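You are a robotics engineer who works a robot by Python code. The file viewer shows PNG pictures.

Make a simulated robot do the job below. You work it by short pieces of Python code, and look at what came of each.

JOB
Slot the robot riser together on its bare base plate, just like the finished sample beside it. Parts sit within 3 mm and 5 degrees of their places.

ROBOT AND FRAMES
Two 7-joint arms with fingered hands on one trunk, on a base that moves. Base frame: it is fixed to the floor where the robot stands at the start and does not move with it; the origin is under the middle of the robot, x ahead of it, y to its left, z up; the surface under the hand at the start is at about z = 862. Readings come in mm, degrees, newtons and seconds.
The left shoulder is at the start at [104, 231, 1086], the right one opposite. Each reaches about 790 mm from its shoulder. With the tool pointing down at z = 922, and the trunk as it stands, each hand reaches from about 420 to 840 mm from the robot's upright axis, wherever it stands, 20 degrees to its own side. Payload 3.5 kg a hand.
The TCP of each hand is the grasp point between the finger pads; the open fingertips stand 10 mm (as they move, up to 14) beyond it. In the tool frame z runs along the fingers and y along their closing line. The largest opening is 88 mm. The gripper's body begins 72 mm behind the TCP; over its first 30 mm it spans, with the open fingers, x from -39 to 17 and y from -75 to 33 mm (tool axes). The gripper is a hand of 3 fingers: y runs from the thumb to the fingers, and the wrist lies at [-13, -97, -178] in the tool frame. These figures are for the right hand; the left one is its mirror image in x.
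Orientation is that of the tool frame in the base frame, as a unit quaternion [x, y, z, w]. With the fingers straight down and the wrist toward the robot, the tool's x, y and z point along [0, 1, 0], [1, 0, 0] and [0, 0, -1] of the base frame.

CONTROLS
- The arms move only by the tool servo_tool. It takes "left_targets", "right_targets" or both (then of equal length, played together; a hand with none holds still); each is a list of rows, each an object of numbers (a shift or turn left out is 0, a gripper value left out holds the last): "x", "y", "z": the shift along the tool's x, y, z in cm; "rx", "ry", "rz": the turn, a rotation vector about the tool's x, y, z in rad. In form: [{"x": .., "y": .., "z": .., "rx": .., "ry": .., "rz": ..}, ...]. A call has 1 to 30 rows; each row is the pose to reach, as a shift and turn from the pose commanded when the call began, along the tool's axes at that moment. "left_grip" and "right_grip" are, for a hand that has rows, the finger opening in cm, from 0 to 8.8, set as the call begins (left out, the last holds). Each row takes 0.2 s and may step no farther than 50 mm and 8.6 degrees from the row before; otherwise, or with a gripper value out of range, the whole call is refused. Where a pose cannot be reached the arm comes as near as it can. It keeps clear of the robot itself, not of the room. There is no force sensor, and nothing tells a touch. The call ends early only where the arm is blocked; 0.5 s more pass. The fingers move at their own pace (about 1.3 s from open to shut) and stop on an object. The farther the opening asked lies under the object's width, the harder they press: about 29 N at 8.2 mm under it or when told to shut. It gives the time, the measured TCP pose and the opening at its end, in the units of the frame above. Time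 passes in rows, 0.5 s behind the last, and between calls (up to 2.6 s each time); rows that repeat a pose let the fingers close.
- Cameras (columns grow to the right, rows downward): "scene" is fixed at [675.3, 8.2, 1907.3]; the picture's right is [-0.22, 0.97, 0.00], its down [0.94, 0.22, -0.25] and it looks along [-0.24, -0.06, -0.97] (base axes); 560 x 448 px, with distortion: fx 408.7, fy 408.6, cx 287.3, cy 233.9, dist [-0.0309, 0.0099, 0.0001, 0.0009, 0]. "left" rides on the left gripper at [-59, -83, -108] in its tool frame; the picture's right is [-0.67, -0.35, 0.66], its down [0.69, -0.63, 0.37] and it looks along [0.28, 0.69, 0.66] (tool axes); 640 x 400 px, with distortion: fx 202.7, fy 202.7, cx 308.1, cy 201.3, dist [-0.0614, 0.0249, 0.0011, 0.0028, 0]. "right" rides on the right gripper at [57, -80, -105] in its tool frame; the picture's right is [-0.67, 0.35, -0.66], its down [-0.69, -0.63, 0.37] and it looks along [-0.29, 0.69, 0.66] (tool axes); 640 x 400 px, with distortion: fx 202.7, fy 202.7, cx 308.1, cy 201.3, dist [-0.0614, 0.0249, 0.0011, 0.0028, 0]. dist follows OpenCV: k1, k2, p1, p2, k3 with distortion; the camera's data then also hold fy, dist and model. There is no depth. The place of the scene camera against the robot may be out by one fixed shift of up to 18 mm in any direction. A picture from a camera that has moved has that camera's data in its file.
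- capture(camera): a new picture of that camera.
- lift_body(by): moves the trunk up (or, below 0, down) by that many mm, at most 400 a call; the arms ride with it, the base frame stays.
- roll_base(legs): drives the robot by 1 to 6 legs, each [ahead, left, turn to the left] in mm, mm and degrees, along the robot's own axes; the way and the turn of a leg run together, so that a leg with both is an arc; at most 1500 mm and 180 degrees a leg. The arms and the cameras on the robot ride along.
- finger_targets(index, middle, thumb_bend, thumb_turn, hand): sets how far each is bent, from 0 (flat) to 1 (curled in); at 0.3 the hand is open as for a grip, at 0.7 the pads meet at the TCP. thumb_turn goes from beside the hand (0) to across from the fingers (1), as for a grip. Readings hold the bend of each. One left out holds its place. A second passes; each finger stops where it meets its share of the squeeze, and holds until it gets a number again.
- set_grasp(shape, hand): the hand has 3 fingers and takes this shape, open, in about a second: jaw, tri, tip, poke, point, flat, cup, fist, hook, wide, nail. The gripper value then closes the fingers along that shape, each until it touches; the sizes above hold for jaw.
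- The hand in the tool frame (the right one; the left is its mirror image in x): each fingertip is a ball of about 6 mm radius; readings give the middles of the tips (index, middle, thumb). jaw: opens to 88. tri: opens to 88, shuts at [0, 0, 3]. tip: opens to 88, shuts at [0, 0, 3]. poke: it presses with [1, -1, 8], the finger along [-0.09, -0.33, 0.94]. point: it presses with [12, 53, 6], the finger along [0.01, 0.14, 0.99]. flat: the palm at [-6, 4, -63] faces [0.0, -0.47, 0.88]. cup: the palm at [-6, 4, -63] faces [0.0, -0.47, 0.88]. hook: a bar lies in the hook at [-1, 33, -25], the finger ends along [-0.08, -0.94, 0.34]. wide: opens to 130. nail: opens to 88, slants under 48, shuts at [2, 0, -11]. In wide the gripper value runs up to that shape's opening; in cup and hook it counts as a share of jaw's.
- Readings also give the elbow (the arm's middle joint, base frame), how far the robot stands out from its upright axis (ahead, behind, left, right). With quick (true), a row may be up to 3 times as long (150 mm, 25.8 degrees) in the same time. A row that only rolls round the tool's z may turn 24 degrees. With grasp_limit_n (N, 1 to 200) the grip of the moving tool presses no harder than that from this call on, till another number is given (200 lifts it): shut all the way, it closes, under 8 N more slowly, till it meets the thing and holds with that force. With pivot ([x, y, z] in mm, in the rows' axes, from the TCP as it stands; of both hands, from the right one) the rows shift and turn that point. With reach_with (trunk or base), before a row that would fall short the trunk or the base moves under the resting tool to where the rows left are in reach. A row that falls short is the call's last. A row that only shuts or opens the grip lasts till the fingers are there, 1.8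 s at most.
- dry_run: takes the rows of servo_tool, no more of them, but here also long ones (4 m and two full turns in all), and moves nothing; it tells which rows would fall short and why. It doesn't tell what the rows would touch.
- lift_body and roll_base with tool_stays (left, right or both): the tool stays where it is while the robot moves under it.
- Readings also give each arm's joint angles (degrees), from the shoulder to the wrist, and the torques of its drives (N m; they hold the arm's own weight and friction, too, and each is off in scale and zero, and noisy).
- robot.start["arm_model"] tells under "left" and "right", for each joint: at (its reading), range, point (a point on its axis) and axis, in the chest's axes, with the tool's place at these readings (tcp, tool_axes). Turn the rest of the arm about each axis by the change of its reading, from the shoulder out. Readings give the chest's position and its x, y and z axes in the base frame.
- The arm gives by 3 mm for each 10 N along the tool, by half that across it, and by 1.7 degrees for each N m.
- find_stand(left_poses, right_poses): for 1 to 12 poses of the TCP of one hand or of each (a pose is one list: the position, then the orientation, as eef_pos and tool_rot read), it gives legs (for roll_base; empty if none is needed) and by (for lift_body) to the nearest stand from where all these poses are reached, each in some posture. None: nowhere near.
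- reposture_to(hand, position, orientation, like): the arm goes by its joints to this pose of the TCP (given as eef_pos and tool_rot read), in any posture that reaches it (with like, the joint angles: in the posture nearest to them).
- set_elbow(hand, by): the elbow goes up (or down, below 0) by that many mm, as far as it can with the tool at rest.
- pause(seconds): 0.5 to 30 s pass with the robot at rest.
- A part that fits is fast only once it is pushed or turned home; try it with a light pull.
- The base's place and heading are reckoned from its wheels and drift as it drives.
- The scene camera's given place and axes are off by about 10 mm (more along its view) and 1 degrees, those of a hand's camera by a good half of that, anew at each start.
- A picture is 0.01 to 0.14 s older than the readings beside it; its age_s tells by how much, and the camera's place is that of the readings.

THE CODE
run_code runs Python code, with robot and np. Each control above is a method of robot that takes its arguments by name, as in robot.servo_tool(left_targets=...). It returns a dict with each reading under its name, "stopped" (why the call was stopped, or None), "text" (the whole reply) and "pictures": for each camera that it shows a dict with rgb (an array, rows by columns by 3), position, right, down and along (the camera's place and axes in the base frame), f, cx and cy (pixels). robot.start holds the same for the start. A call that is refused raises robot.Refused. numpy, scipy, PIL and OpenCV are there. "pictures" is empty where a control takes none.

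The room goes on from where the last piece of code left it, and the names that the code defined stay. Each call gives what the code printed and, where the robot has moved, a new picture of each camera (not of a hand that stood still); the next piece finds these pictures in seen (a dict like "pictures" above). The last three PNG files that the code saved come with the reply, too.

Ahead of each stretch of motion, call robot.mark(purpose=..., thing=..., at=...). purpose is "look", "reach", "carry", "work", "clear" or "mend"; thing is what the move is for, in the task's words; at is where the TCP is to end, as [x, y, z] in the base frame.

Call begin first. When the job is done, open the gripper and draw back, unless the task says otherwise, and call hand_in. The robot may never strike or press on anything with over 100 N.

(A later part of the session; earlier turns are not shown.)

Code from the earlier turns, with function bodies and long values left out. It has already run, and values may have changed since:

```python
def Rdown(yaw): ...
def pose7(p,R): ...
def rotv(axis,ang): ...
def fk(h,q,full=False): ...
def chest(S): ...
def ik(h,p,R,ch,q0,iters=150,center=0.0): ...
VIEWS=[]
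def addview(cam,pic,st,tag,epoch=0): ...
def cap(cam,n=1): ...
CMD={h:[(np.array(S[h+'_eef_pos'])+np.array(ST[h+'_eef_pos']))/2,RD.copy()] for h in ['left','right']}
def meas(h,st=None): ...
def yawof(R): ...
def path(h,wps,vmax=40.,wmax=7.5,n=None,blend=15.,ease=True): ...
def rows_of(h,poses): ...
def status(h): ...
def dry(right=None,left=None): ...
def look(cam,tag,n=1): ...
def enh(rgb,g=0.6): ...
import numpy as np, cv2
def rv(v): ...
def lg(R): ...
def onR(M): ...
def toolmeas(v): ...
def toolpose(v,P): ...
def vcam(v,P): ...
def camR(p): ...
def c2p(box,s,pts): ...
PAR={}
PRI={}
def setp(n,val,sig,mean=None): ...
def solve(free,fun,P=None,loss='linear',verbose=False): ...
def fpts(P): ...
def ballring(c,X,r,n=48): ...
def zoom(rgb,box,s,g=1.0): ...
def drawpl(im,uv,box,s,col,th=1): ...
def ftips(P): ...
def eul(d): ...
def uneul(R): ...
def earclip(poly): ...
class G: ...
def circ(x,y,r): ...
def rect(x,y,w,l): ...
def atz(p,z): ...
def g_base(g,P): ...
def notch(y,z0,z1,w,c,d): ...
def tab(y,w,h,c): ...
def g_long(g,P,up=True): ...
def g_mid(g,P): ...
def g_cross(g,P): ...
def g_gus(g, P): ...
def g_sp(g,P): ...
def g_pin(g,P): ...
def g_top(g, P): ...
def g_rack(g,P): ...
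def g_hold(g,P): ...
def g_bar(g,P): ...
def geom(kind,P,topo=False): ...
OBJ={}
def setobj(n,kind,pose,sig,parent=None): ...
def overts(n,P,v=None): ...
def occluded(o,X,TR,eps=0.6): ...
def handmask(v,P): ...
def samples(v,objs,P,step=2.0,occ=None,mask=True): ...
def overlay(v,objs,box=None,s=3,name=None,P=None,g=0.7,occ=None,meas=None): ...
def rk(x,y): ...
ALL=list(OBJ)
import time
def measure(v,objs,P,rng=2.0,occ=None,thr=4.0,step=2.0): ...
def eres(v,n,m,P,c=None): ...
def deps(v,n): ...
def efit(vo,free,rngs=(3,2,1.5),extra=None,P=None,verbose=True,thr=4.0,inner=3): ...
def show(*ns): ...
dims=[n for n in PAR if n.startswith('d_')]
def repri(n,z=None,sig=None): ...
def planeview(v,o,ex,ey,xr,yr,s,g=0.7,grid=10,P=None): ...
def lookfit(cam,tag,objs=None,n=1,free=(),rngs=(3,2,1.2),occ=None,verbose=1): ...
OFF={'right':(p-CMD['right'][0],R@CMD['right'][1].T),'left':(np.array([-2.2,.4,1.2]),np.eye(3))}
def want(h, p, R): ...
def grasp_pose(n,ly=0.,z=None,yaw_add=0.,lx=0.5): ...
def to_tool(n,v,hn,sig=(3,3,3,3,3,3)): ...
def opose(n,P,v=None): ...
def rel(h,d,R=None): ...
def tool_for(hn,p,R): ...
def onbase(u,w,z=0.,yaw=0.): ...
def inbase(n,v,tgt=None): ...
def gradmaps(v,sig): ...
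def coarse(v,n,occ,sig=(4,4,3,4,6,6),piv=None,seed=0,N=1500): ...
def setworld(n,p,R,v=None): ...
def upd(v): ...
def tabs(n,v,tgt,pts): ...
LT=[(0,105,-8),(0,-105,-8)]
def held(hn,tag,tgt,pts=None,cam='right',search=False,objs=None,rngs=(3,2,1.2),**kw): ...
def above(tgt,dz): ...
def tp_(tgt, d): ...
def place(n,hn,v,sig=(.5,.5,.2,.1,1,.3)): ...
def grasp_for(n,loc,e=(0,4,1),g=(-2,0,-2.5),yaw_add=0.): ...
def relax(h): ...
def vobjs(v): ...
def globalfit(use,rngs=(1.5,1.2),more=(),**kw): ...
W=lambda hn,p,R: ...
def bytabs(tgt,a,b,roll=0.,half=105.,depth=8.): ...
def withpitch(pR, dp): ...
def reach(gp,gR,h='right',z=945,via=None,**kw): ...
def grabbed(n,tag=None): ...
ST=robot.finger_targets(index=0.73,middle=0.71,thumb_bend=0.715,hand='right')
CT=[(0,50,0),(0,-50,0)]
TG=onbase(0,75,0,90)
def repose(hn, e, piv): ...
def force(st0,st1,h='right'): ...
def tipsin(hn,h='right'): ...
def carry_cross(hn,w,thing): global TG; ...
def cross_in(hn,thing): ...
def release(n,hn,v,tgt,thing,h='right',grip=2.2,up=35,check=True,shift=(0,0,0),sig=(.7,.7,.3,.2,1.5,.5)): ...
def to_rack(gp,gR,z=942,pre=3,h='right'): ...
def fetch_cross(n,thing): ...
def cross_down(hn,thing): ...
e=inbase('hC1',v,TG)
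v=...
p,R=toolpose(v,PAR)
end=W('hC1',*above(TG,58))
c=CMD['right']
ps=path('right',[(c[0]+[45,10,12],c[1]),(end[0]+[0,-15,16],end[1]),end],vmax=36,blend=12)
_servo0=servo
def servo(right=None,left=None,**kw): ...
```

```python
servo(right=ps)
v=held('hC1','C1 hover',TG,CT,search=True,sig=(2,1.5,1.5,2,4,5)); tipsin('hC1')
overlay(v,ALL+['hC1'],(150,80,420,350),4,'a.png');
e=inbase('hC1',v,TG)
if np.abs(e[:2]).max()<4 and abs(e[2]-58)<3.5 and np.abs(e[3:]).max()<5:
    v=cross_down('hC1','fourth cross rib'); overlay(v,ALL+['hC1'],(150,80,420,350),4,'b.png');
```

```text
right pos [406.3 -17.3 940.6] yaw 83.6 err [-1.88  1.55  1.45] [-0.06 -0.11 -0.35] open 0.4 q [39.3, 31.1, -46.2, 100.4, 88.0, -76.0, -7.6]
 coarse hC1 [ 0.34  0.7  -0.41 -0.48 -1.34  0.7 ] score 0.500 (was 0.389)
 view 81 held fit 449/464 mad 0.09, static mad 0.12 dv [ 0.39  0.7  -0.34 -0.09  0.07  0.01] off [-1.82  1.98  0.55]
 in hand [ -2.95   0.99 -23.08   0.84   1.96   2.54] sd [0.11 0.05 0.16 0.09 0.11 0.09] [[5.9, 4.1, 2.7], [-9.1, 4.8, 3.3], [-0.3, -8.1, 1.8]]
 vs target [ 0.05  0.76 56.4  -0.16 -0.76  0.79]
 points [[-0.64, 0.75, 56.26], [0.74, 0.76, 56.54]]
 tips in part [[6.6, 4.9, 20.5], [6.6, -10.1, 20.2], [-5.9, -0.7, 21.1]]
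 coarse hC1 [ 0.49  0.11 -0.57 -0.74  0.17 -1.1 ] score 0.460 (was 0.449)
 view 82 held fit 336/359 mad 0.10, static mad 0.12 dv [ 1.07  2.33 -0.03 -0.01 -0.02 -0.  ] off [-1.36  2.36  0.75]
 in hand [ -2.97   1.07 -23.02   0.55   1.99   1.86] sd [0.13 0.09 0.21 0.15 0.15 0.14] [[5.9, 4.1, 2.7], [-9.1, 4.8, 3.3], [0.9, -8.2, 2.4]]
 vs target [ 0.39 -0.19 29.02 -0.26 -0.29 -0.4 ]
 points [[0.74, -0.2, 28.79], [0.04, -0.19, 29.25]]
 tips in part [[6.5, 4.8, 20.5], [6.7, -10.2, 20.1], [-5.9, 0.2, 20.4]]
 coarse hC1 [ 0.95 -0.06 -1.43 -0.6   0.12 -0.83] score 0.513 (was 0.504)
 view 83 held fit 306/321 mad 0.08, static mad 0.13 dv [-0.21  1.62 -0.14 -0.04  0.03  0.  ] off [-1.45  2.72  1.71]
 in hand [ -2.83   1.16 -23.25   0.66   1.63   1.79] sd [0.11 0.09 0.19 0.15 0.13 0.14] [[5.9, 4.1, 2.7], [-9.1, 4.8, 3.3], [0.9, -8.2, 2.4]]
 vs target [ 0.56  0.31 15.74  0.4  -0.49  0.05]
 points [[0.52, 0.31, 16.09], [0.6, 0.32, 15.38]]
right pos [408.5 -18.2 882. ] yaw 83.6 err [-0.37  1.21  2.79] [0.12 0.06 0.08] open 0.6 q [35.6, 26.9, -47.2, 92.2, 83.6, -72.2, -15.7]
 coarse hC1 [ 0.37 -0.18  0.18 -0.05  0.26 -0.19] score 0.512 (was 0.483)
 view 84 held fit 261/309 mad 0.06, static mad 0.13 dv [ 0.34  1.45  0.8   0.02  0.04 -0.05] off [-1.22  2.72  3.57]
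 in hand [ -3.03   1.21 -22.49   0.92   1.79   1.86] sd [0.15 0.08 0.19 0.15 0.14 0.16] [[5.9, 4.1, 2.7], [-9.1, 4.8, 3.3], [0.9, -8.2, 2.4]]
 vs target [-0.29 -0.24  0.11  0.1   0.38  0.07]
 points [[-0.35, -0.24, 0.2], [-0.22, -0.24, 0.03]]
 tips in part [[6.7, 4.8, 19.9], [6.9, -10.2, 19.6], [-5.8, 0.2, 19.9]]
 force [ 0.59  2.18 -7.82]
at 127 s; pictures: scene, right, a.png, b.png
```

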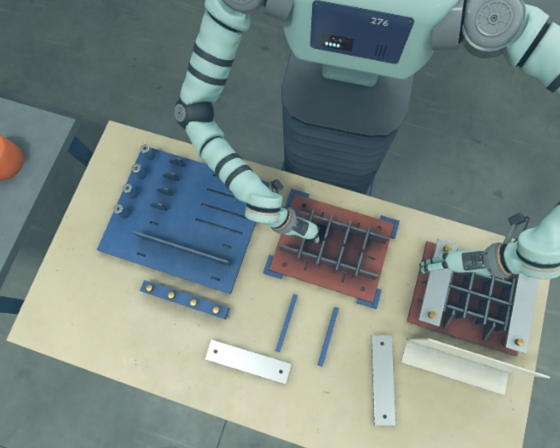

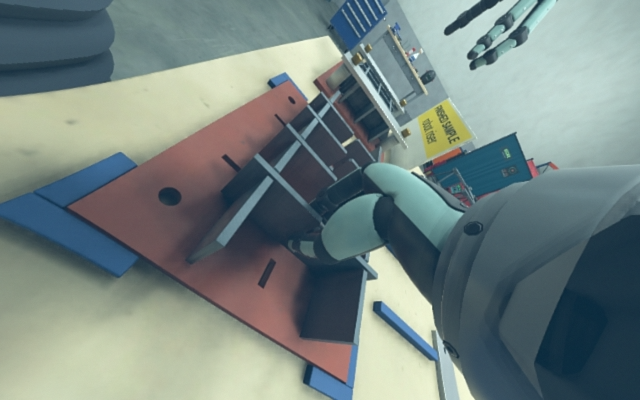

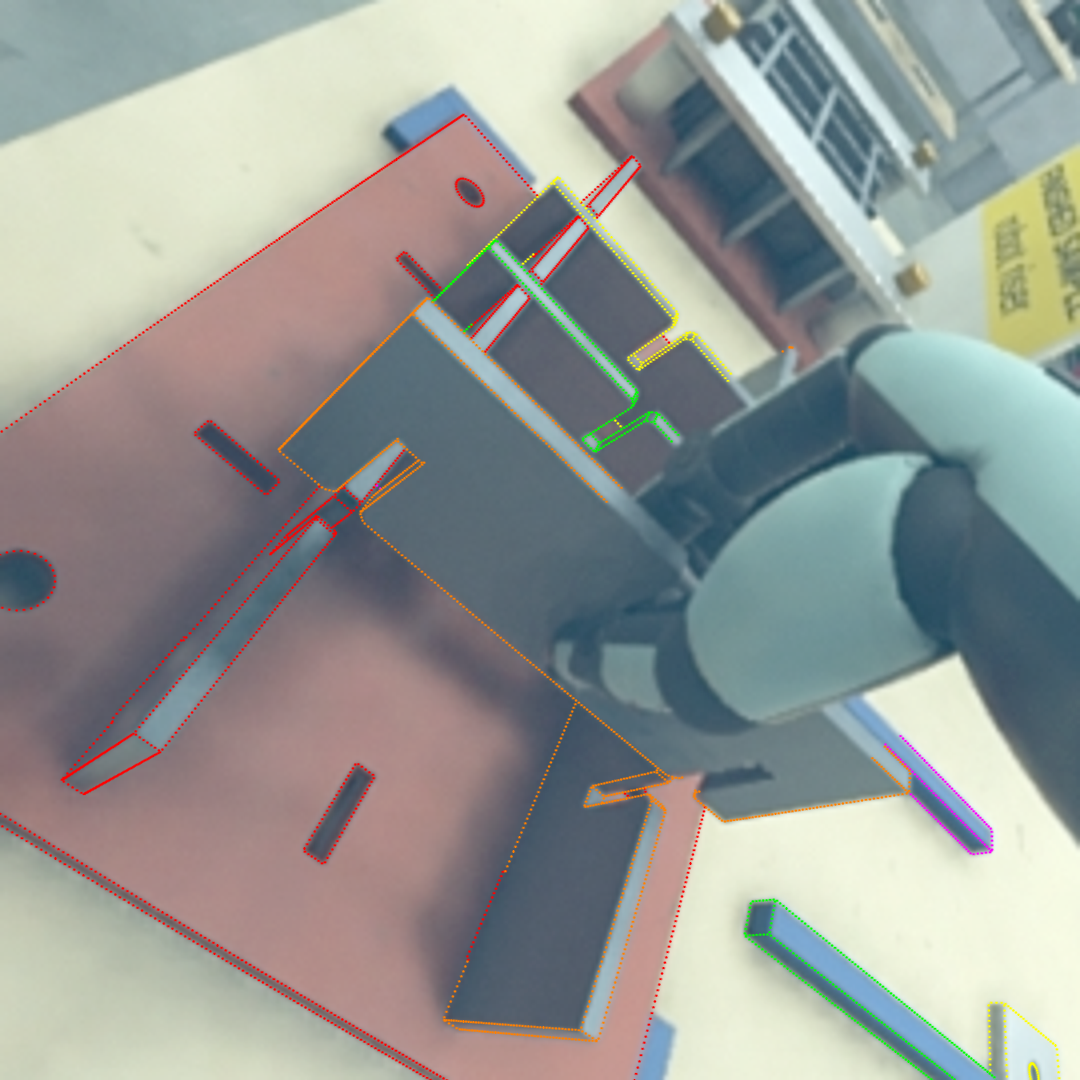

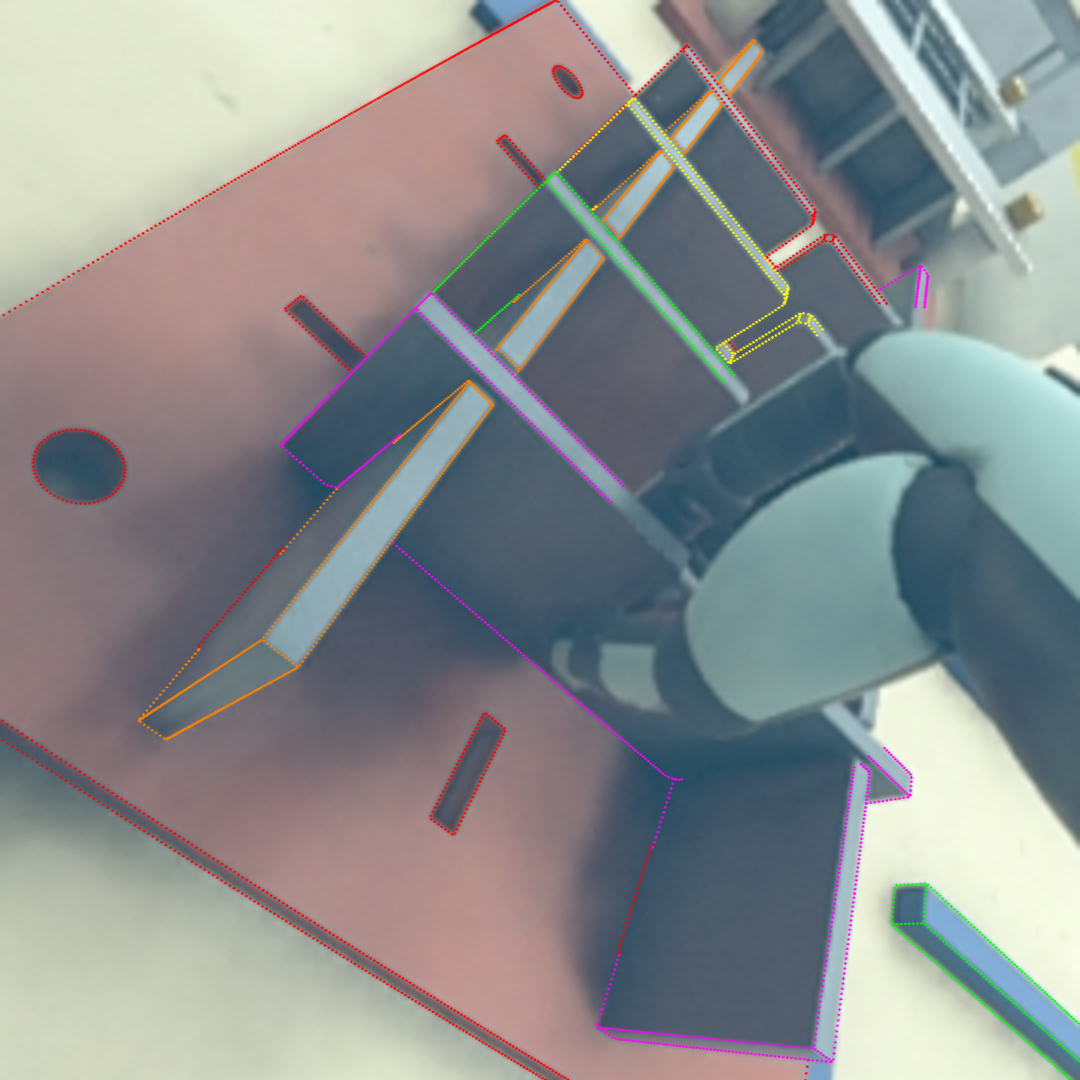

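```python
v=release('C1','hC1',v,TG,'fourth cross rib',grip=1.8,up=52)
use=[1,2,4,5,6,7,8,10,11,16,25,26,29,41,42,47,48,62,63,70,71,77,78,80,81,85]
print([(i,VIEWS[i]['tag']) for i in use])
# placed parts moved a little between views: give early views their own copies
def own(v,names):
    ob=list(v['objs'])
    for n in names:
        if n in ob:
            m='%s_%d'%(n,v['id'])
            if m not in OBJ: setobj(m,OBJ[n][0],PAR[n],[.6,.6,.05,.03,1,.3])
            ob[ob.index(n)]=m
    v['objs']=ob
for i in use:
    if i>=25: own(VIEWS[i],['L1p','L3p','C4p','C3p','C2p','C1p'])
for n in OBJ:
    if '_' in n and n[0] in 'LC': PAR[n][2]=PAR['base'][2]; PAR[n][3]=0; PRI[n]=(PAR[n].copy(),np.array([.6,.6,.3,.03,1,.3]))
t0=time.time(); M=globalfit(use); print(time.time()-t0)
show('cam_scene','cam_left','cam_right',*dims,*ALL); print(np.array([np.r_[i,PAR['v%d'%i]] for i in use if VIEWS[i]['cam']!='scene'])); print(ftips(PAR)*1.5)
```

```text
128.1 [[4.6, 15.1, 3.4], [-9.2, 14.8, 2.9], [0.4, -15.9, 1.9]]
 tool [408.21 -18.55 933.24] yaw 83.58 dv [ 0.69  1.02  0.31 -0.03 -0.   -0.02] | tool-cmd [-0.66  0.86  2.03] [-0.07  0.11  0.07]
 placed C1p [-0.49 -0.19  0.08  0.07 -0.21 -0.02] fit (321, 367, np.float64(0.07))
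[(1, 'start'), (2, 'start'), (4, 'lifted'), (5, 'hover1'), (6, 'obs'), (7, 'clear'), (8, 'pregrasp L1'), (10, 'lifted L1'), (11, 'hover L1'), (16, 'L1 hover4'), (25, 'released L1'), (26, 'pregrasp L3'), (29, 'L3 hover'), (41, 'released L3'), (42, 'pregrasp C4'), (47, 'C4 hover'), (48, 'C4 hover2'), (62, 'thumb pull2'), (63, 'pregrasp C3'), (70, 'released C3'), (71, 'pregrasp C2'), (77, 'released C2'), (78, 'pregrasp C1'), (80, 'hC1 hover'), (81, 'C1 hover'), (85, 'released C1')]
view 1 right start mad 0.12 
view 2 left start mad 0.09 
view 4 right lifted mad 0.13 
view 5 right hover1 mad 0.12 
view 6 left obs mad 0.15 
view 7 scene clear mad 0.16 
view 8 right pregrasp L1 mad 0.12 
view 10 right lifted L1 mad 0.11 
view 11 right hover L1 mad 0.11 
view 16 right L1 hover4 mad 0.11 
view 25 right released L1 mad 0.14 
view 26 right pregrasp L3 mad 0.11 
view 29 right L3 hover mad 0.11 
view 41 right released L3 mad 0.11 
view 42 right pregrasp C4 mad 0.12 
view 47 right C4 hover mad 0.11 
view 48 right C4 hover2 mad 0.11 
view 62 right thumb pull2 mad 0.08 
view 63 right pregrasp C3 mad 0.13 
view 70 right released C3 mad 0.10 
view 71 right pregrasp C2 mad 0.14 
view 77 right released C2 mad 0.10 
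view 78 right pregrasp C1 mad 0.10 
view 80 right hC1 hover mad 0.12 
view 81 right C1 hover mad 0.10 
view 85 right released C1 mad 0.09 
100.17524933815002
cam_scene [-3.55 -1.69  5.44 -0.61 -0.04  0.25] +- [1.04 0.8  0.31 0.04 0.06 0.03]
 cam_left [-6.2  -5.14 -4.33 -0.58 -0.35  0.03] +- [0.4  0.38 0.39 0.09 0.09 0.09]
cam_right [  4.03 -12.9  -13.46  -0.02  -0.48  -0.05] +- [0.14 0.14 0.13 0.03 0.03 0.04]
   d_base [219.9  279.92   9.67  49.99 105.    22.84   5.85  72.43  50.    22.71  85.   105.    12.66] +- [0.03 0.03 0.03 0.01 0.01 0.04 0.01 0.02 0.01 0.04 0.01 0.01 0.02]
   d_long [259.57  50.01] +- [0.05 0.01]
    d_rib [49.97  4.88  6.1   1.83 25.72] +- [0.02 0.01 0.01 0.01 0.03]
    d_tab [105.    21.92   8.13   1.64] +- [0.01 0.12 0.06 0.17]
  d_cross [131.63  50.  ] +- [0.03 0.01]
    d_gus [19.5  25.11 44.7  11.59  9.78] +- [0.01 0.15 0.09 0.1  0.16]
   d_gtab [21.6  9.   1.5] +- [0.93 1.   1.  ]
     d_sp [23.75 49.88  7.65 12.    8.  ] +- [0.04 0.06 0.12 1.   1.  ]
    d_pin [15.56 13.35  8.   25.  ] +- [0.04 0.05 1.   5.  ]
    d_top [210.03  49.87   7.26  85.     8.44] +- [0.09 0.06 0.04 0.01 0.13]
   d_rack [320.05 380.1   11.44] +- [0.09 0.12 0.05]
   d_hold [ 29.74 229.5   29.52] +- [0.07 0.12 0.07]
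    d_bar [149.26  11.62  10.92] +- [0.14 0.03 0.04]
     base [412.3   55.78 860.02  -0.     0.01  -4.54] +- [0.09 0.09 0.06 0.01 0.01 0.03]
     rack [ 420.05 -351.22  861.72    0.02    0.01   -4.54] +- [0.19 0.11 0.06 0.01 0.01 0.03]
     hold [ 636.13 -282.85  879.8     0.     -0.     -4.57] +- [0.18 0.16 0.07 0.01 0.01 0.04]
       L2 [ 512.71 -323.28  861.96   -0.02   -0.15   -4.6 ] +- [0.18 0.11 0.06 0.02 0.04 0.03]
       G4 [ 414.23 -421.71  862.21   -0.02    0.08   -4.42] +- [0.23 0.16 0.12 0.05 0.1  0.11]
       G3 [ 369.27 -418.05  862.27   -0.01    0.14   -4.43] +- [0.22 0.15 0.12 0.05 0.11 0.12]
       G2 [ 324.4  -414.54  862.26    0.01    0.03   -4.43] +- [0.24 0.21 0.16 0.05 0.17 0.16]
       G1 [ 279.51 -411.03  862.26   -0.01    0.04   -4.51] +- [0.22 0.18 0.13 0.05 0.12 0.11]
       S1 [ 272.77 -494.95  862.12   -0.03    0.01    0.  ] +- [0.25 0.18 0.12 0.05 0.05 0.01]
       S2 [ 332.65 -499.7   861.93   -0.03    0.02    0.  ] +- [0.26 0.18 0.14 0.05 0.05 0.01]
       S3 [ 392.49 -504.52  861.93   -0.02    0.01    0.  ] +- [0.26 0.23 0.16 0.05 0.05 0.01]
       S4 [ 452.33 -509.23  861.95   -0.04    0.02   -0.  ] +- [0.26 0.2  0.12 0.05 0.05 0.01]
       P1 [ 643.4  -193.13  879.95   -0.     -0.01   -0.  ] +- [0.19 0.15 0.11 0.05 0.05 0.01]
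       P2 [ 638.66 -252.9   879.97   -0.01   -0.02   -0.  ] +- [0.21 0.15 0.12 0.05 0.05 0.01]
       P3 [ 633.64 -312.64  880.26   -0.01   -0.01   -0.  ] +- [0.23 0.16 0.13 0.05 0.05 0.01]
       P4 [ 629.1  -372.44  879.96   -0.     -0.      0.  ] +- [0.25 0.21 0.18 0.05 0.05 0.01]
       T1 [746.14 -88.47 850.03  -0.02  -0.    86.99] +- [0.14 0.19 0.08 0.01 0.01 0.05]
       T2 [711.13 244.53 850.34  -0.    -0.01  12.12] +- [0.19 0.18 0.12 0.01 0.01 0.04]
     bar1 [632.47 -16.78 861.44  -0.     0.    -4.46] +- [0.13 0.14 0.07 0.01 0.01 0.04]
     bar2 [641.17  92.93 861.43  -0.     0.    -4.45] +- [0.14 0.15 0.08 0.01 0.01 0.04]
      L1p [462.23  51.69 860.09   0.02  -0.1   -4.62] +- [0.12 0.07 0.09 0.05 0.13 0.07]
      L3p [362.17  59.63 860.14  -0.     0.06  -4.53] +- [0.1  0.05 0.07 0.04 0.11 0.02]
      C4p [417.94 130.25 860.11   0.03  -0.19  85.38] +- [0.08 0.11 0.14 0.13 0.14 0.08]
      C3p [414.37  80.67 860.08   0.1   -0.18  85.52] +- [0.17 0.12 0.23 0.16 0.11 0.11]
      C2p [410.14  30.88 860.42   0.35  -0.24  85.63] +- [0.16 0.12 0.23 0.16 0.11 0.12]
      C1p [406.42 -19.23 860.17   0.07  -0.21  85.35] +- [0.09 0.11 0.18 0.13 0.11 0.1 ]
[[ 1.    0.   -0.64  0.87 -0.12 -0.02 -0.02]
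 [ 2.    0.25 -0.4  -0.66  0.03  0.01  0.05]
 [ 4.   -0.29 -0.39  0.63 -0.03  0.03  0.05]
 [ 5.    0.49  0.   -0.65 -0.02  0.   -0.06]
 [ 6.    0.04  0.57  0.67 -0.04  0.02 -0.06]
 [ 8.   -0.56  0.22 -0.16  0.05  0.03 -0.01]
 [10.    0.19 -0.34 -0.16  0.03  0.03 -0.02]
 [11.   -0.85  1.19 -0.26  0.12 -0.01  0.04]
 [16.   -0.27  0.99  0.24 -0.08 -0.02  0.07]
 [25.   -0.61  0.13  0.49  0.03  0.01 -0.07]
 [26.    0.24  0.44 -0.88 -0.02  0.04 -0.07]
 [29.    0.54 -0.17 -0.5  -0.04  0.    0.03]
 [41.    0.42  0.17  0.91 -0.   -0.02  0.08]
 [42.   -0.12 -0.38  0.65  0.   -0.08  0.  ]
 [47.   -0.45  0.84  0.57 -0.08  0.04 -0.07]
 [48.    0.96  0.88  0.3   0.01 -0.04  0.05]
 [62.    0.3   0.6  -0.56  0.01 -0.09  0.11]
 [63.   -0.31  0.25  0.26 -0.01 -0.03  0.06]
 [70.   -0.11  0.13 -0.67  0.05  0.05  0.09]
 [71.   -0.37 -0.26  0.18 -0.02 -0.04 -0.05]
 [77.   -0.   -0.05 -0.43  0.03  0.08 -0.05]
 [78.   -0.7  -0.47 -0.21 -0.   -0.05 -0.05]
 [80.   -0.53 -0.15  0.26  0.04  0.03 -0.03]
 [81.    0.14 -0.08 -0.55 -0.05  0.05 -0.  ]
 [85.    0.49  0.24  0.09  0.02 -0.02 -0.03]]
[-1.84  1.27 -1.53  0.29 -0.94 -2.21 -2.18  0.56 -4.61  0.27 -0.13 -1.19 -0.21  1.87  0.06  0.89 -1.13 -2.07]
at 128 s; pictures: scene, right
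```

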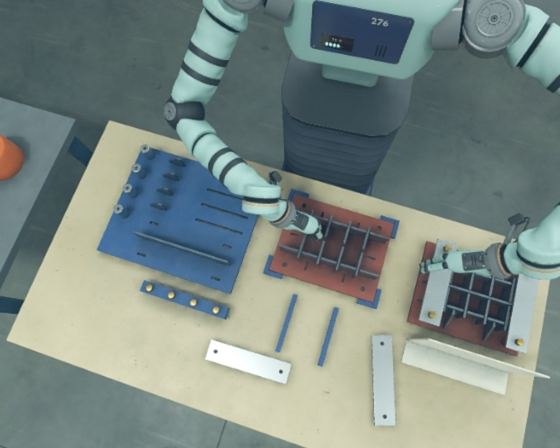

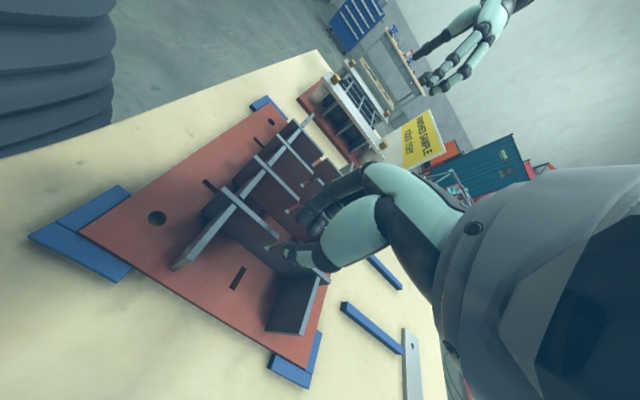

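```python
th=PAR['base'][5]
for n in ['L1p','L3p','C4p','C3p','C2p','C1p']: setp(n,PAR[n+'_85'],[.7,.7,.3,.2,1.5,.5]); print(n,inbase(n,None))
EC=(0,2.5,3.5); GC=(-2.5,0.5,-2.4)
gp,gR=grasp_for('L2',(0,0,25),EC,GC)
robot.mark(purpose='reach',thing='middle long rib',at=gp.tolist())
ps=to_rack(gp,gR,z=945); dry(right=ps); servo(right=ps,right_grip=2.0)
v=lookfit('right','pregrasp L2'); e=toolpose(v,PAR)[0]-gp; print(' pregrasp error',e)
if np.abs(e).max()<6:
    servo(right=[want('right',gp,gR)]*4,right_grip=0.0,grasp_limit_n=12,quiet=True)
    print(ST['clock'],ST['right_fingertips'],ST['right_bend'])
    v=grabbed('L2'); tipsin('hL2')
    overlay(v,ALL+['hL2'],(100,50,420,380),4,'a.png');
```

```text
L1p [49.95 -0.54 -0.08  0.   -0.13  0.03]
L3p [-50.15  -0.41   0.08   0.     0.08   0.03]
C4p [-0.24 74.69 -0.1  -0.02 -0.38 90.02]
C3p [ 0.1  25.02  0.19 -0.01 -0.98 90.05]
C2p [  0.16 -25.15   0.13  -0.01  -0.24  89.98]
C1p [  0.25 -75.51   0.    -0.01  -0.27  89.92]
every row is in reach
right fingertips at the last pose, as now bent (base frame): [[530.0, -322.0, 888.0], [528.0, -335.0, 888.0], [498.0, -322.0, 887.0]]
right pos [ 514.6 -325.9  889.5] yaw -8.0 err [-1.21 -0.98 -0.57] [-0.12  0.24  0.14] open 19.8 q [19.7, 41.7, -22.1, 93.6, 42.6, -72.4, 57.9]
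view 86 right pregrasp L2 mad 0.09 
 tool [ 514.89 -324.51  890.02] yaw -8.02 dv [ 0.05  1.16  0.44  0.03  0.05 -0.08] | tool-cmd [-0.92  0.41 -0.04] [0.02 0.34 0.08]
 pregrasp error [-0.12 -0.39  0.56]
133.0 [[5.5, 4.5, 4.3], [-10.9, 5.4, 2.6], [-0.5, -6.5, 2.2]] [0.69, 0.7, 0.69, 1.0]
view 87 right grasped L2 mad 0.08 
 tool [ 514.76 -323.58  889.38] yaw -8.53 dv [ 0.38 -0.52 -0.09 -0.05  0.01 -0.05] | tool-cmd [-1.17  0.95 -0.13] [ 0.08  0.18 -0.35]
 moved [ 0.07  0.08  0.06 -0.05  2.3  -0.01]
 in hand [ -3.28  -0.02 -27.23  -0.12   4.8    3.92]
 tips in part [[6.2, 4.9, 23.5], [5.8, -11.5, 25.2], [-5.3, -0.3, 24.7]]
at 133 s; pictures: scene, right, a.png
```

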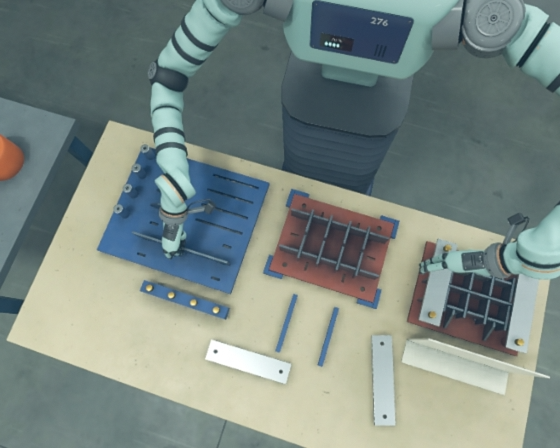

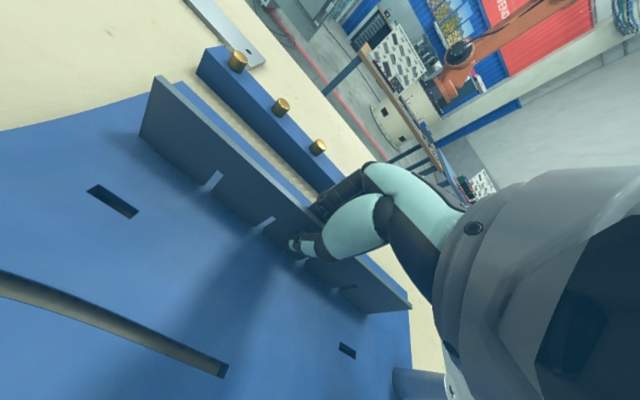

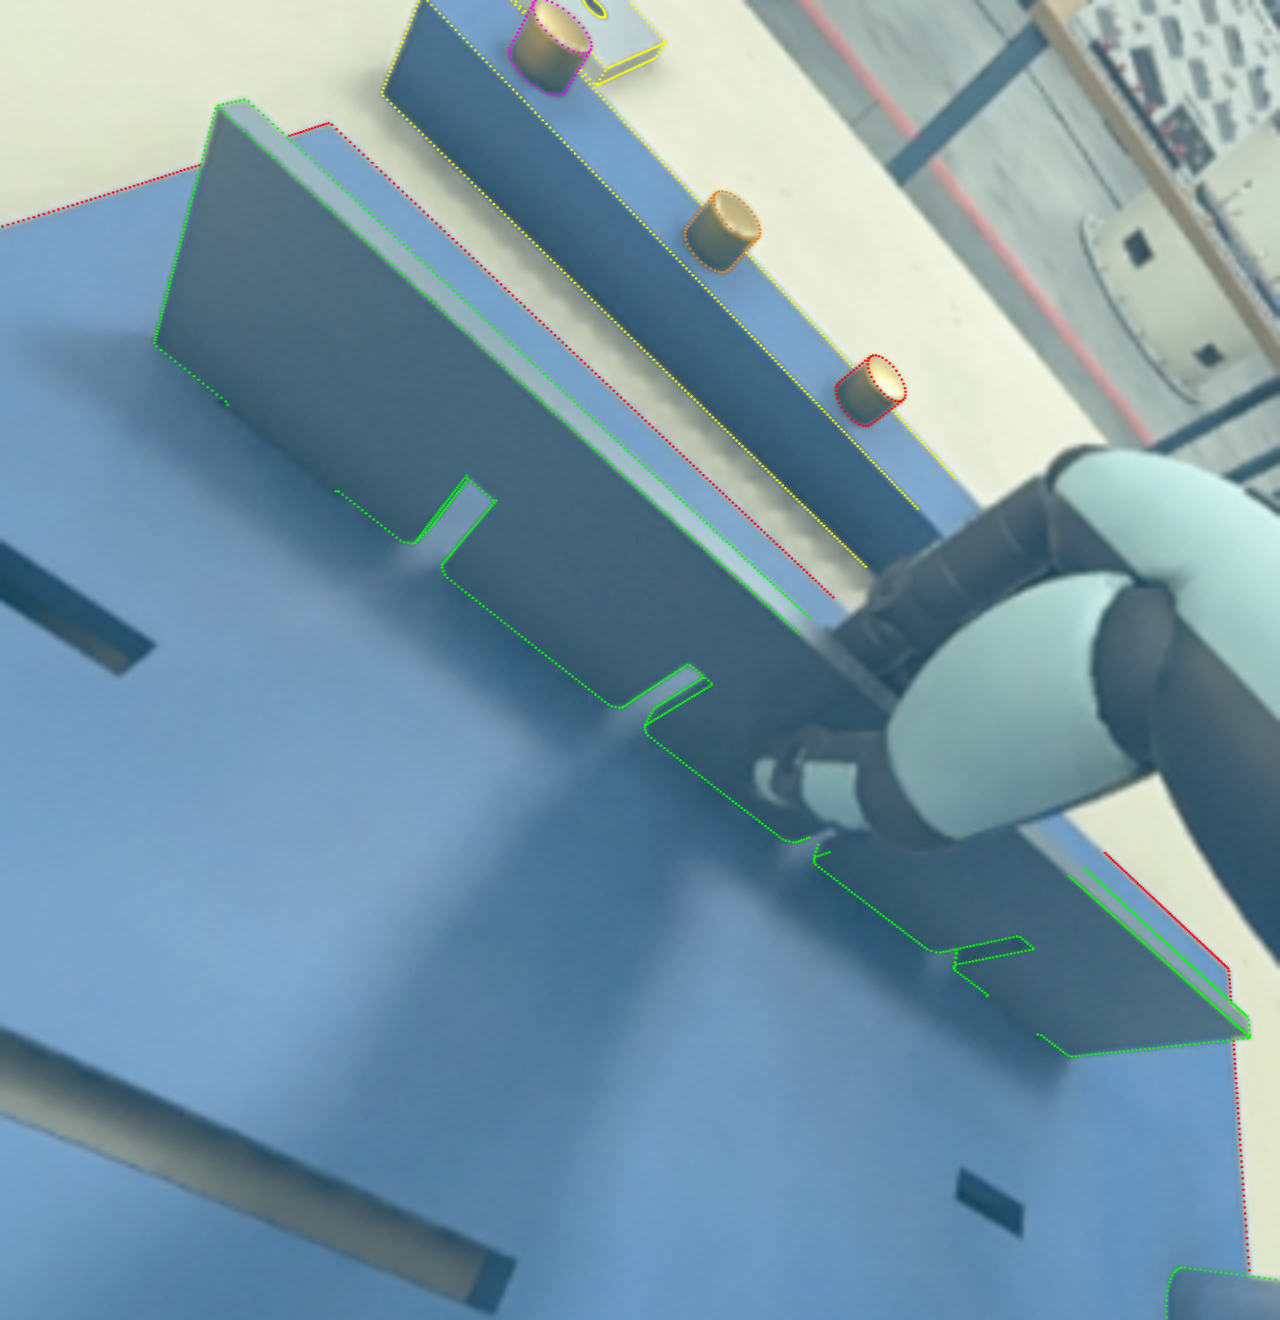

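```python
TG=onbase(0,0); MT=[(0,75,25.7),(0,-75,25.7)]+LT
robot.mark(purpose='carry',thing='middle long rib to the cross ribs notches',at=tool_for('hL2',*TG)[0].tolist())
OFF['right']=(np.array([-1.3,2.0,-0.8]),OFF['right'][1]); PAR['hL2'][2]-=0.8; c=CMD['right']; end=W('hL2',*above(TG,59))
ps=[rel('right',[0,0,3])]+path('right',[rel('right',[0,0,25]),rel('right',[-8,30,80]),(end[0]+[6,-25,22],end[1]),end],vmax=30,blend=14); print(len(ps)); dry(right=ps)
servo(right=ps)
v=held('hL2','L2 hover',TG,MT,search=True,sig=(1.5,1.5,1.5,2,3,5)); tipsin('hL2')
overlay(v,ALL+['hL2'],(50,50,420,400),3,'a.png');
```

```text
18
every row is in reach
right fingertips at the last pose, as now bent (base frame): [[419.0, 59.0, 945.0], [418.0, 43.0, 946.0], [407.0, 55.0, 946.0]]
right pos [413.1  54.7 946.7] yaw -8.3 err [-1.39  1.26 -1.33] [ 0.05  0.18 -0.17] open 0.0 q [32.9, -1.3, -51.3, 97.9, 27.6, -123.5, 107.9]
 coarse hL2 [ 0.2   0.78 -7.47 -2.89  1.32 -0.15] score 0.302 (was 0.152)
 view 88 held fit 420/855 mad 0.34, static mad 0.17 dv [-0.12 -0.2   0.04 -0.04 -0.03 -0.01] off [-1.37  0.93 -1.37]
 in hand [ -3.94   0.31 -39.16  -1.65   4.88   3.5 ] sd [0.05 0.06 0.14 0.1  0.1  0.04] [[5.9, 4.0, 4.2], [-9.0, 6.1, 3.5], [1.1, -7.7, 2.5]]
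 vs target [ 0.28 -0.72 47.3  -1.54  0.1  -0.38]
 points [[0.83, -0.06, 70.97], [-0.16, -0.0, 75.0], [0.96, -0.98, 36.48], [-0.42, -0.89, 42.12]]
 tips in part [[5.2, 4.1, 35.7], [6.4, -10.9, 36.0], [-6.8, -0.0, 36.2]]
at 137 s; pictures: scene, right, a.png
```

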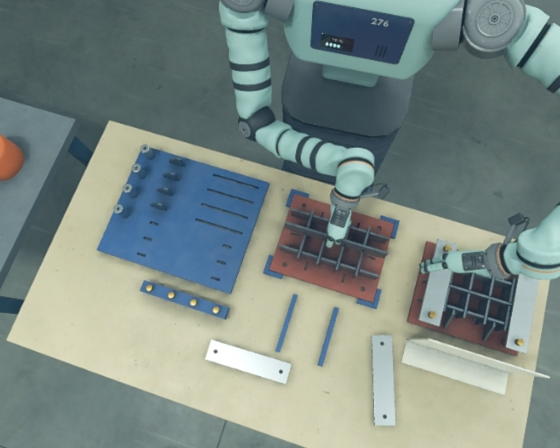

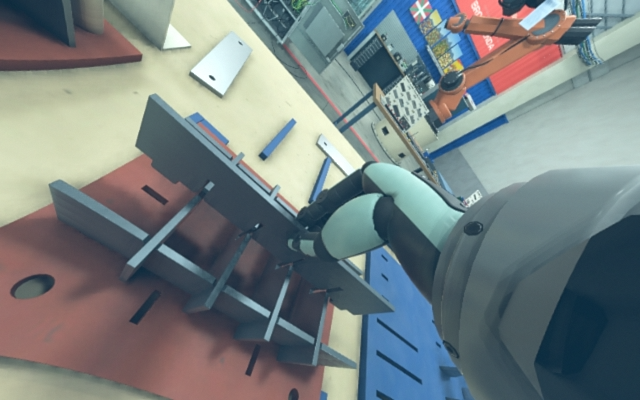

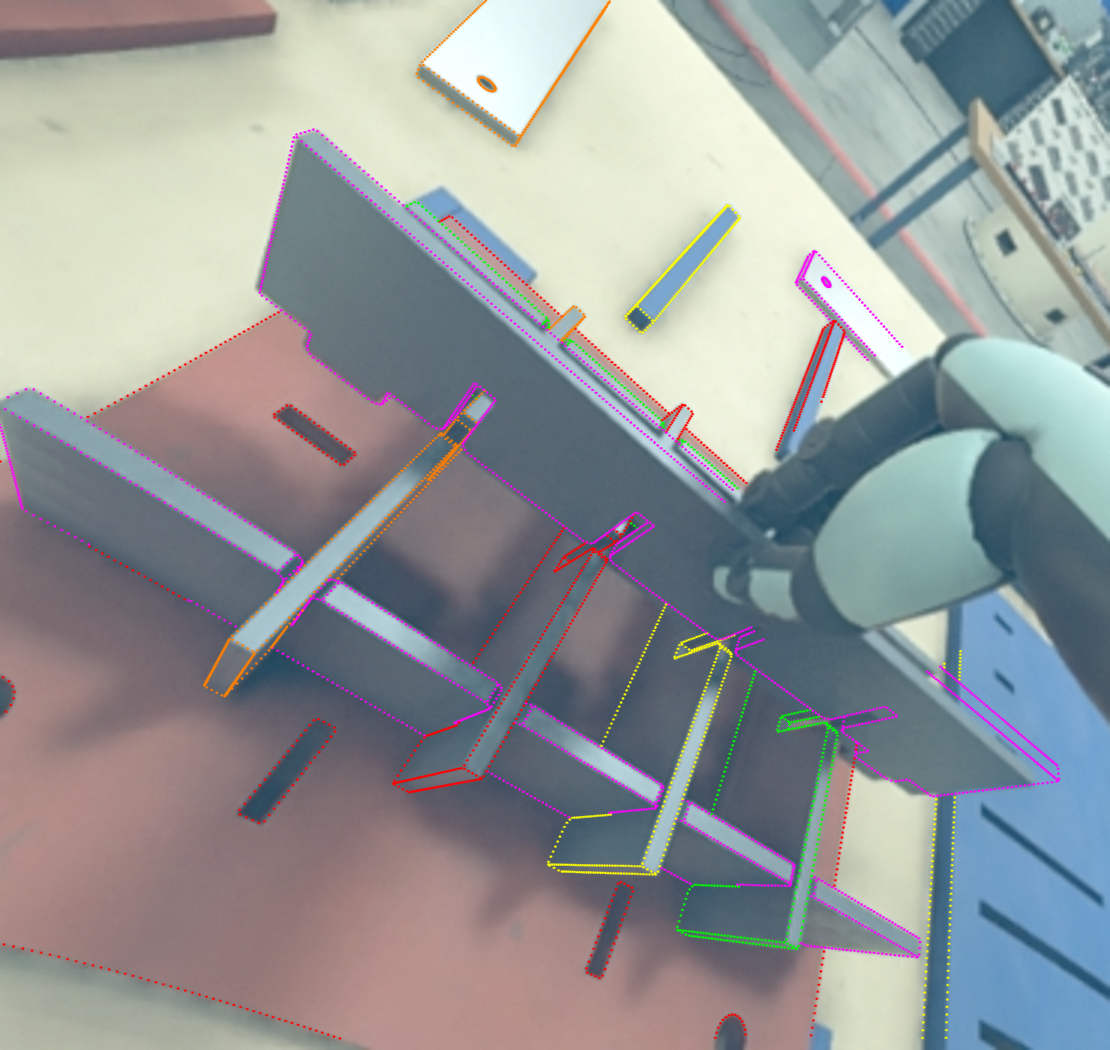

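```python
PAR['hL2'][2]=-42; PAR['hL2'][3]=0.5
v=held('hL2','L2 hover',TG,MT,search=True,sig=(1.5,1.5,2.5,2,3,2)); tipsin('hL2'); print(ST['right_bend'],force(VIEWS[87]['st'],ST))
overlay(v,ALL+['hL2'],(100,50,420,350),4,'a.png');
```

```text
coarse hL2 [-0.65  0.77 -1.39  0.14 -1.13 -0.  ] score 0.478 (was 0.376)
 view 89 held fit 761/838 mad 0.08, static mad 0.18 dv [-0.12 -0.21  0.01 -0.04 -0.03 -0.01] off [-1.37  0.92 -1.39]
 in hand [ -4.24   0.97 -42.89   0.73   3.96   3.59] sd [0.04 0.05 0.07 0.05 0.06 0.03] [[5.9, 4.0, 4.2], [-9.0, 6.1, 3.5], [1.1, -7.7, 2.5]]
 vs target [ 0.33 -0.04 43.53  0.83 -0.81 -0.09]
 points [[0.09, -0.42, 70.31], [-0.15, -0.4, 68.14], [0.61, 0.07, 37.05], [0.28, 0.09, 34.01]]
 tips in part [[5.8, 4.9, 39.1], [6.9, -10.1, 40.1], [-6.2, 0.9, 40.0]]
[0.69, 0.7, 0.69, 1.0] (array([-13.62,   1.14,  16.75]), array([-1.81, -5.15, -0.22, -3.79, -0.92, -0.51,  0.03]))
at 137 s; pictures: a.png
```

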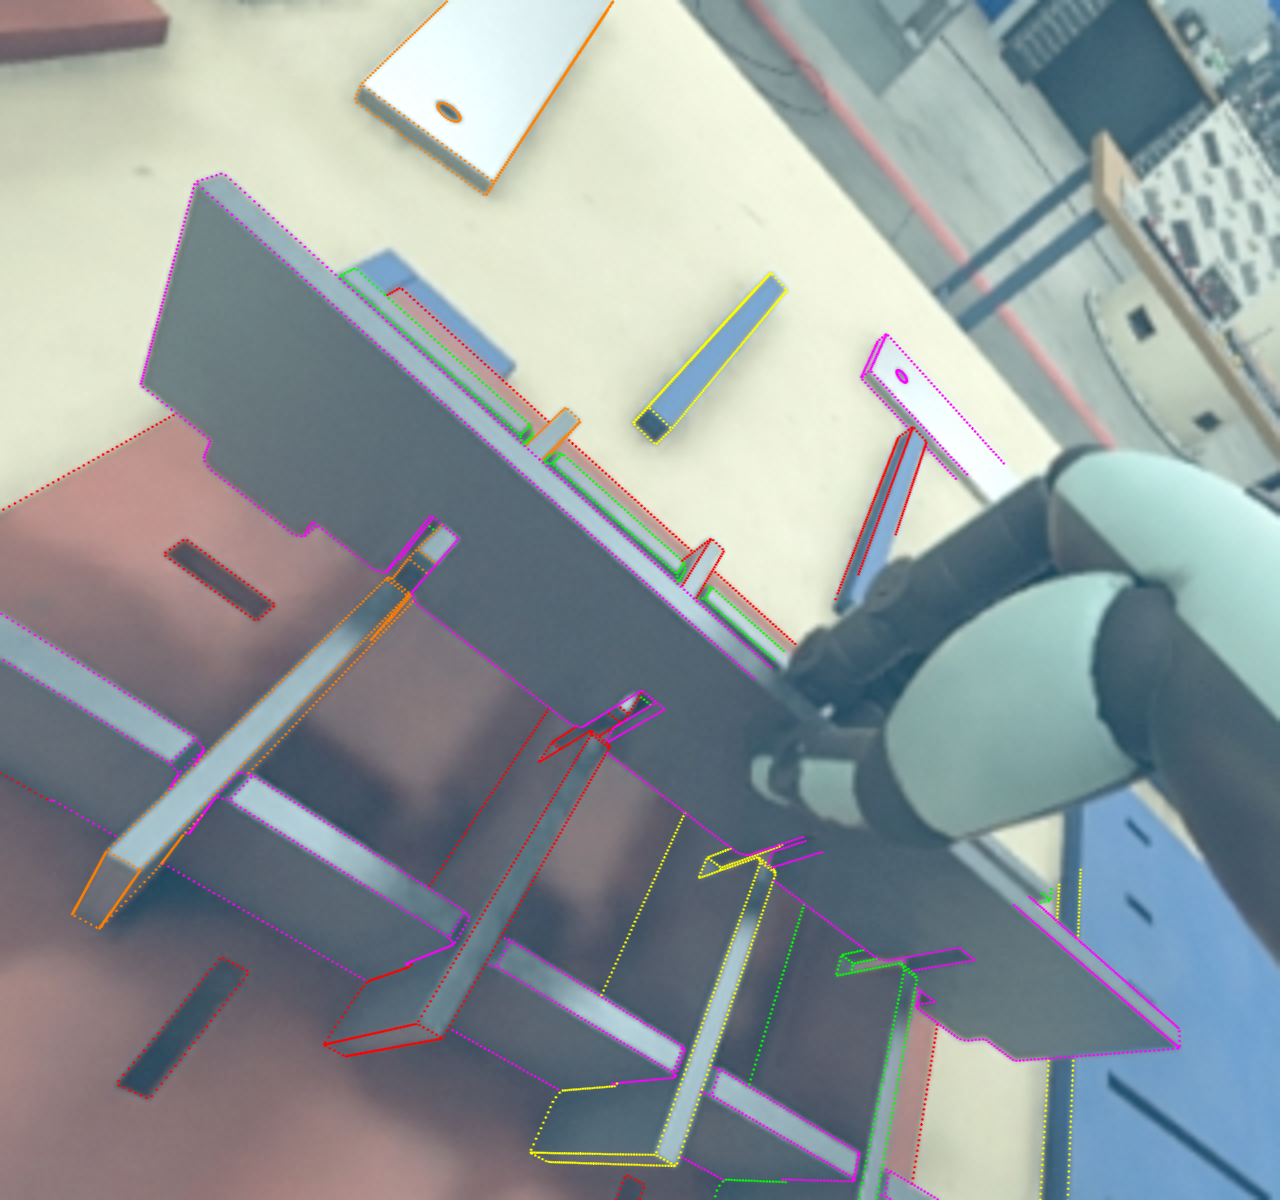

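```python
servo(right=[W('hL2',*above(TG,z)) for z in (40,34,28,24,19,13)])
v=held('hL2','L2 in',TG,MT,search=True,sig=(1,1,2.5,1.5,2,1.5)); tipsin('hL2')
```

```text
right pos [415.5  55.2 917.3] yaw -8.3 err [ 0.68  1.12 -0.2 ] [ 0.12 -0.24 -0.29] open 0.0 q [33.5, 0.3, -54.5, 93.8, 26.3, -118.2, 109.0]
 coarse hL2 [ 0.92  1.04 -1.24 -0.9   1.41 -0.43] score 0.550 (was 0.514)
 view 90 held fit 585/646 mad 0.08, static mad 0.21 dv [-1.36 -0.45 -0.25  0.05 -0.   -0.02] off [-0.94  0.82 -0.17]
 in hand [ -4.94   0.61 -43.04   0.3    5.05   3.6 ] sd [0.05 0.1  0.12 0.07 0.08 0.05] [[5.9, 4.0, 4.2], [-9.0, 6.1, 3.5], [1.1, -7.7, 2.5]]
 vs target [ 0.01 -0.26 14.02 -0.27  0.7  -0.08]
 points [[0.43, -0.14, 39.36], [0.22, -0.14, 40.07], [0.06, -0.3, 5.52], [-0.24, -0.3, 6.51]]
 tips in part [[5.8, 4.9, 39.5], [6.9, -10.1, 40.4], [-6.3, 0.9, 40.1]]
at 139 s; pictures: scene, right
```

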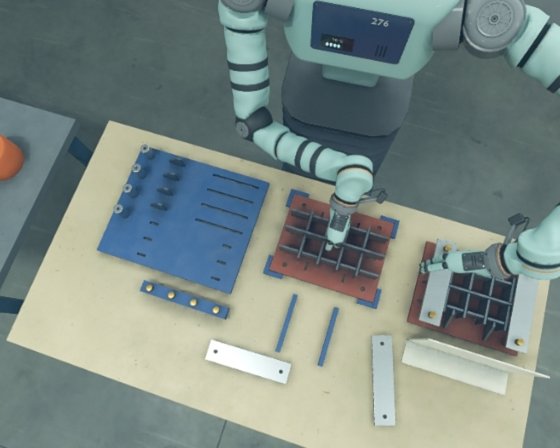

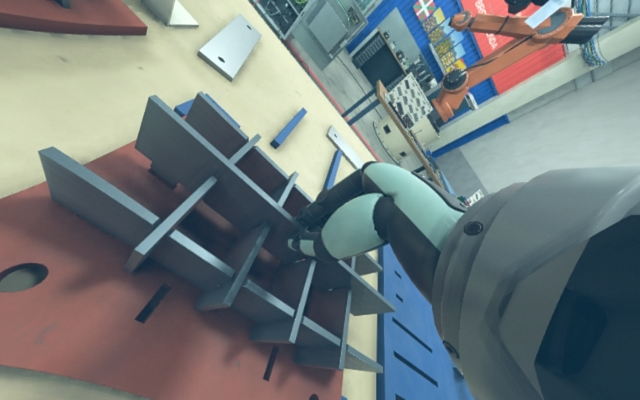

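```python
robot.mark(purpose='work',thing='middle long rib, pressed home',at=tool_for('hL2',*TG)[0].tolist())
st=ST; servo(right=[W('hL2',*tp_(TG,[0.05,-0.2,z,0,0.3,0])) for z in (11,8,5,1,-2,-3.5)])
v=held('hL2','L2 home',TG,MT,search=True,sig=(1,1,2.5,1.5,2,1.5)); tipsin('hL2'); print(force(st,ST)[0])
overlay(v,ALL+['hL2'],(20,50,420,400),3,'a.png');
```

```text
right pos [414.1  54.1 903.3] yaw -8.3 err [-0.44  0.14  3.31] [-0.13  0.03 -0.37] open 0.0 q [33.3, 0.9, -55.9, 91.9, 24.9, -115.0, 109.3]
 coarse hL2 [ 1.57  2.31 -1.41 -0.62  0.53 -0.84] score 0.587 (was 0.559)
 view 91 held fit 480/578 mad 0.09, static mad 0.20 dv [-0.9   0.14 -0.98  0.1   0.08  0.03] off [-0.77  0.91  2.93]
 in hand [ -4.84   0.64 -42.56   0.56   4.88   3.61] sd [0.07 0.1  0.12 0.08 0.13 0.06] [[5.9, 4.0, 4.2], [-9.0, 6.1, 3.5], [1.1, -7.7, 2.5]]
 vs target [ 0.03 -0.25  0.09  0.01  0.47 -0.06]
 points [[0.31, -0.26, 25.8], [0.16, -0.26, 25.78], [0.07, -0.25, -7.89], [-0.15, -0.25, -7.93]]
 tips in part [[5.9, 5.1, 39.0], [6.9, -9.9, 39.9], [-6.2, 1.0, 39.7]]
[ 0.59  0.29 -4.35]
at 140 s; pictures: scene, right, a.png
```

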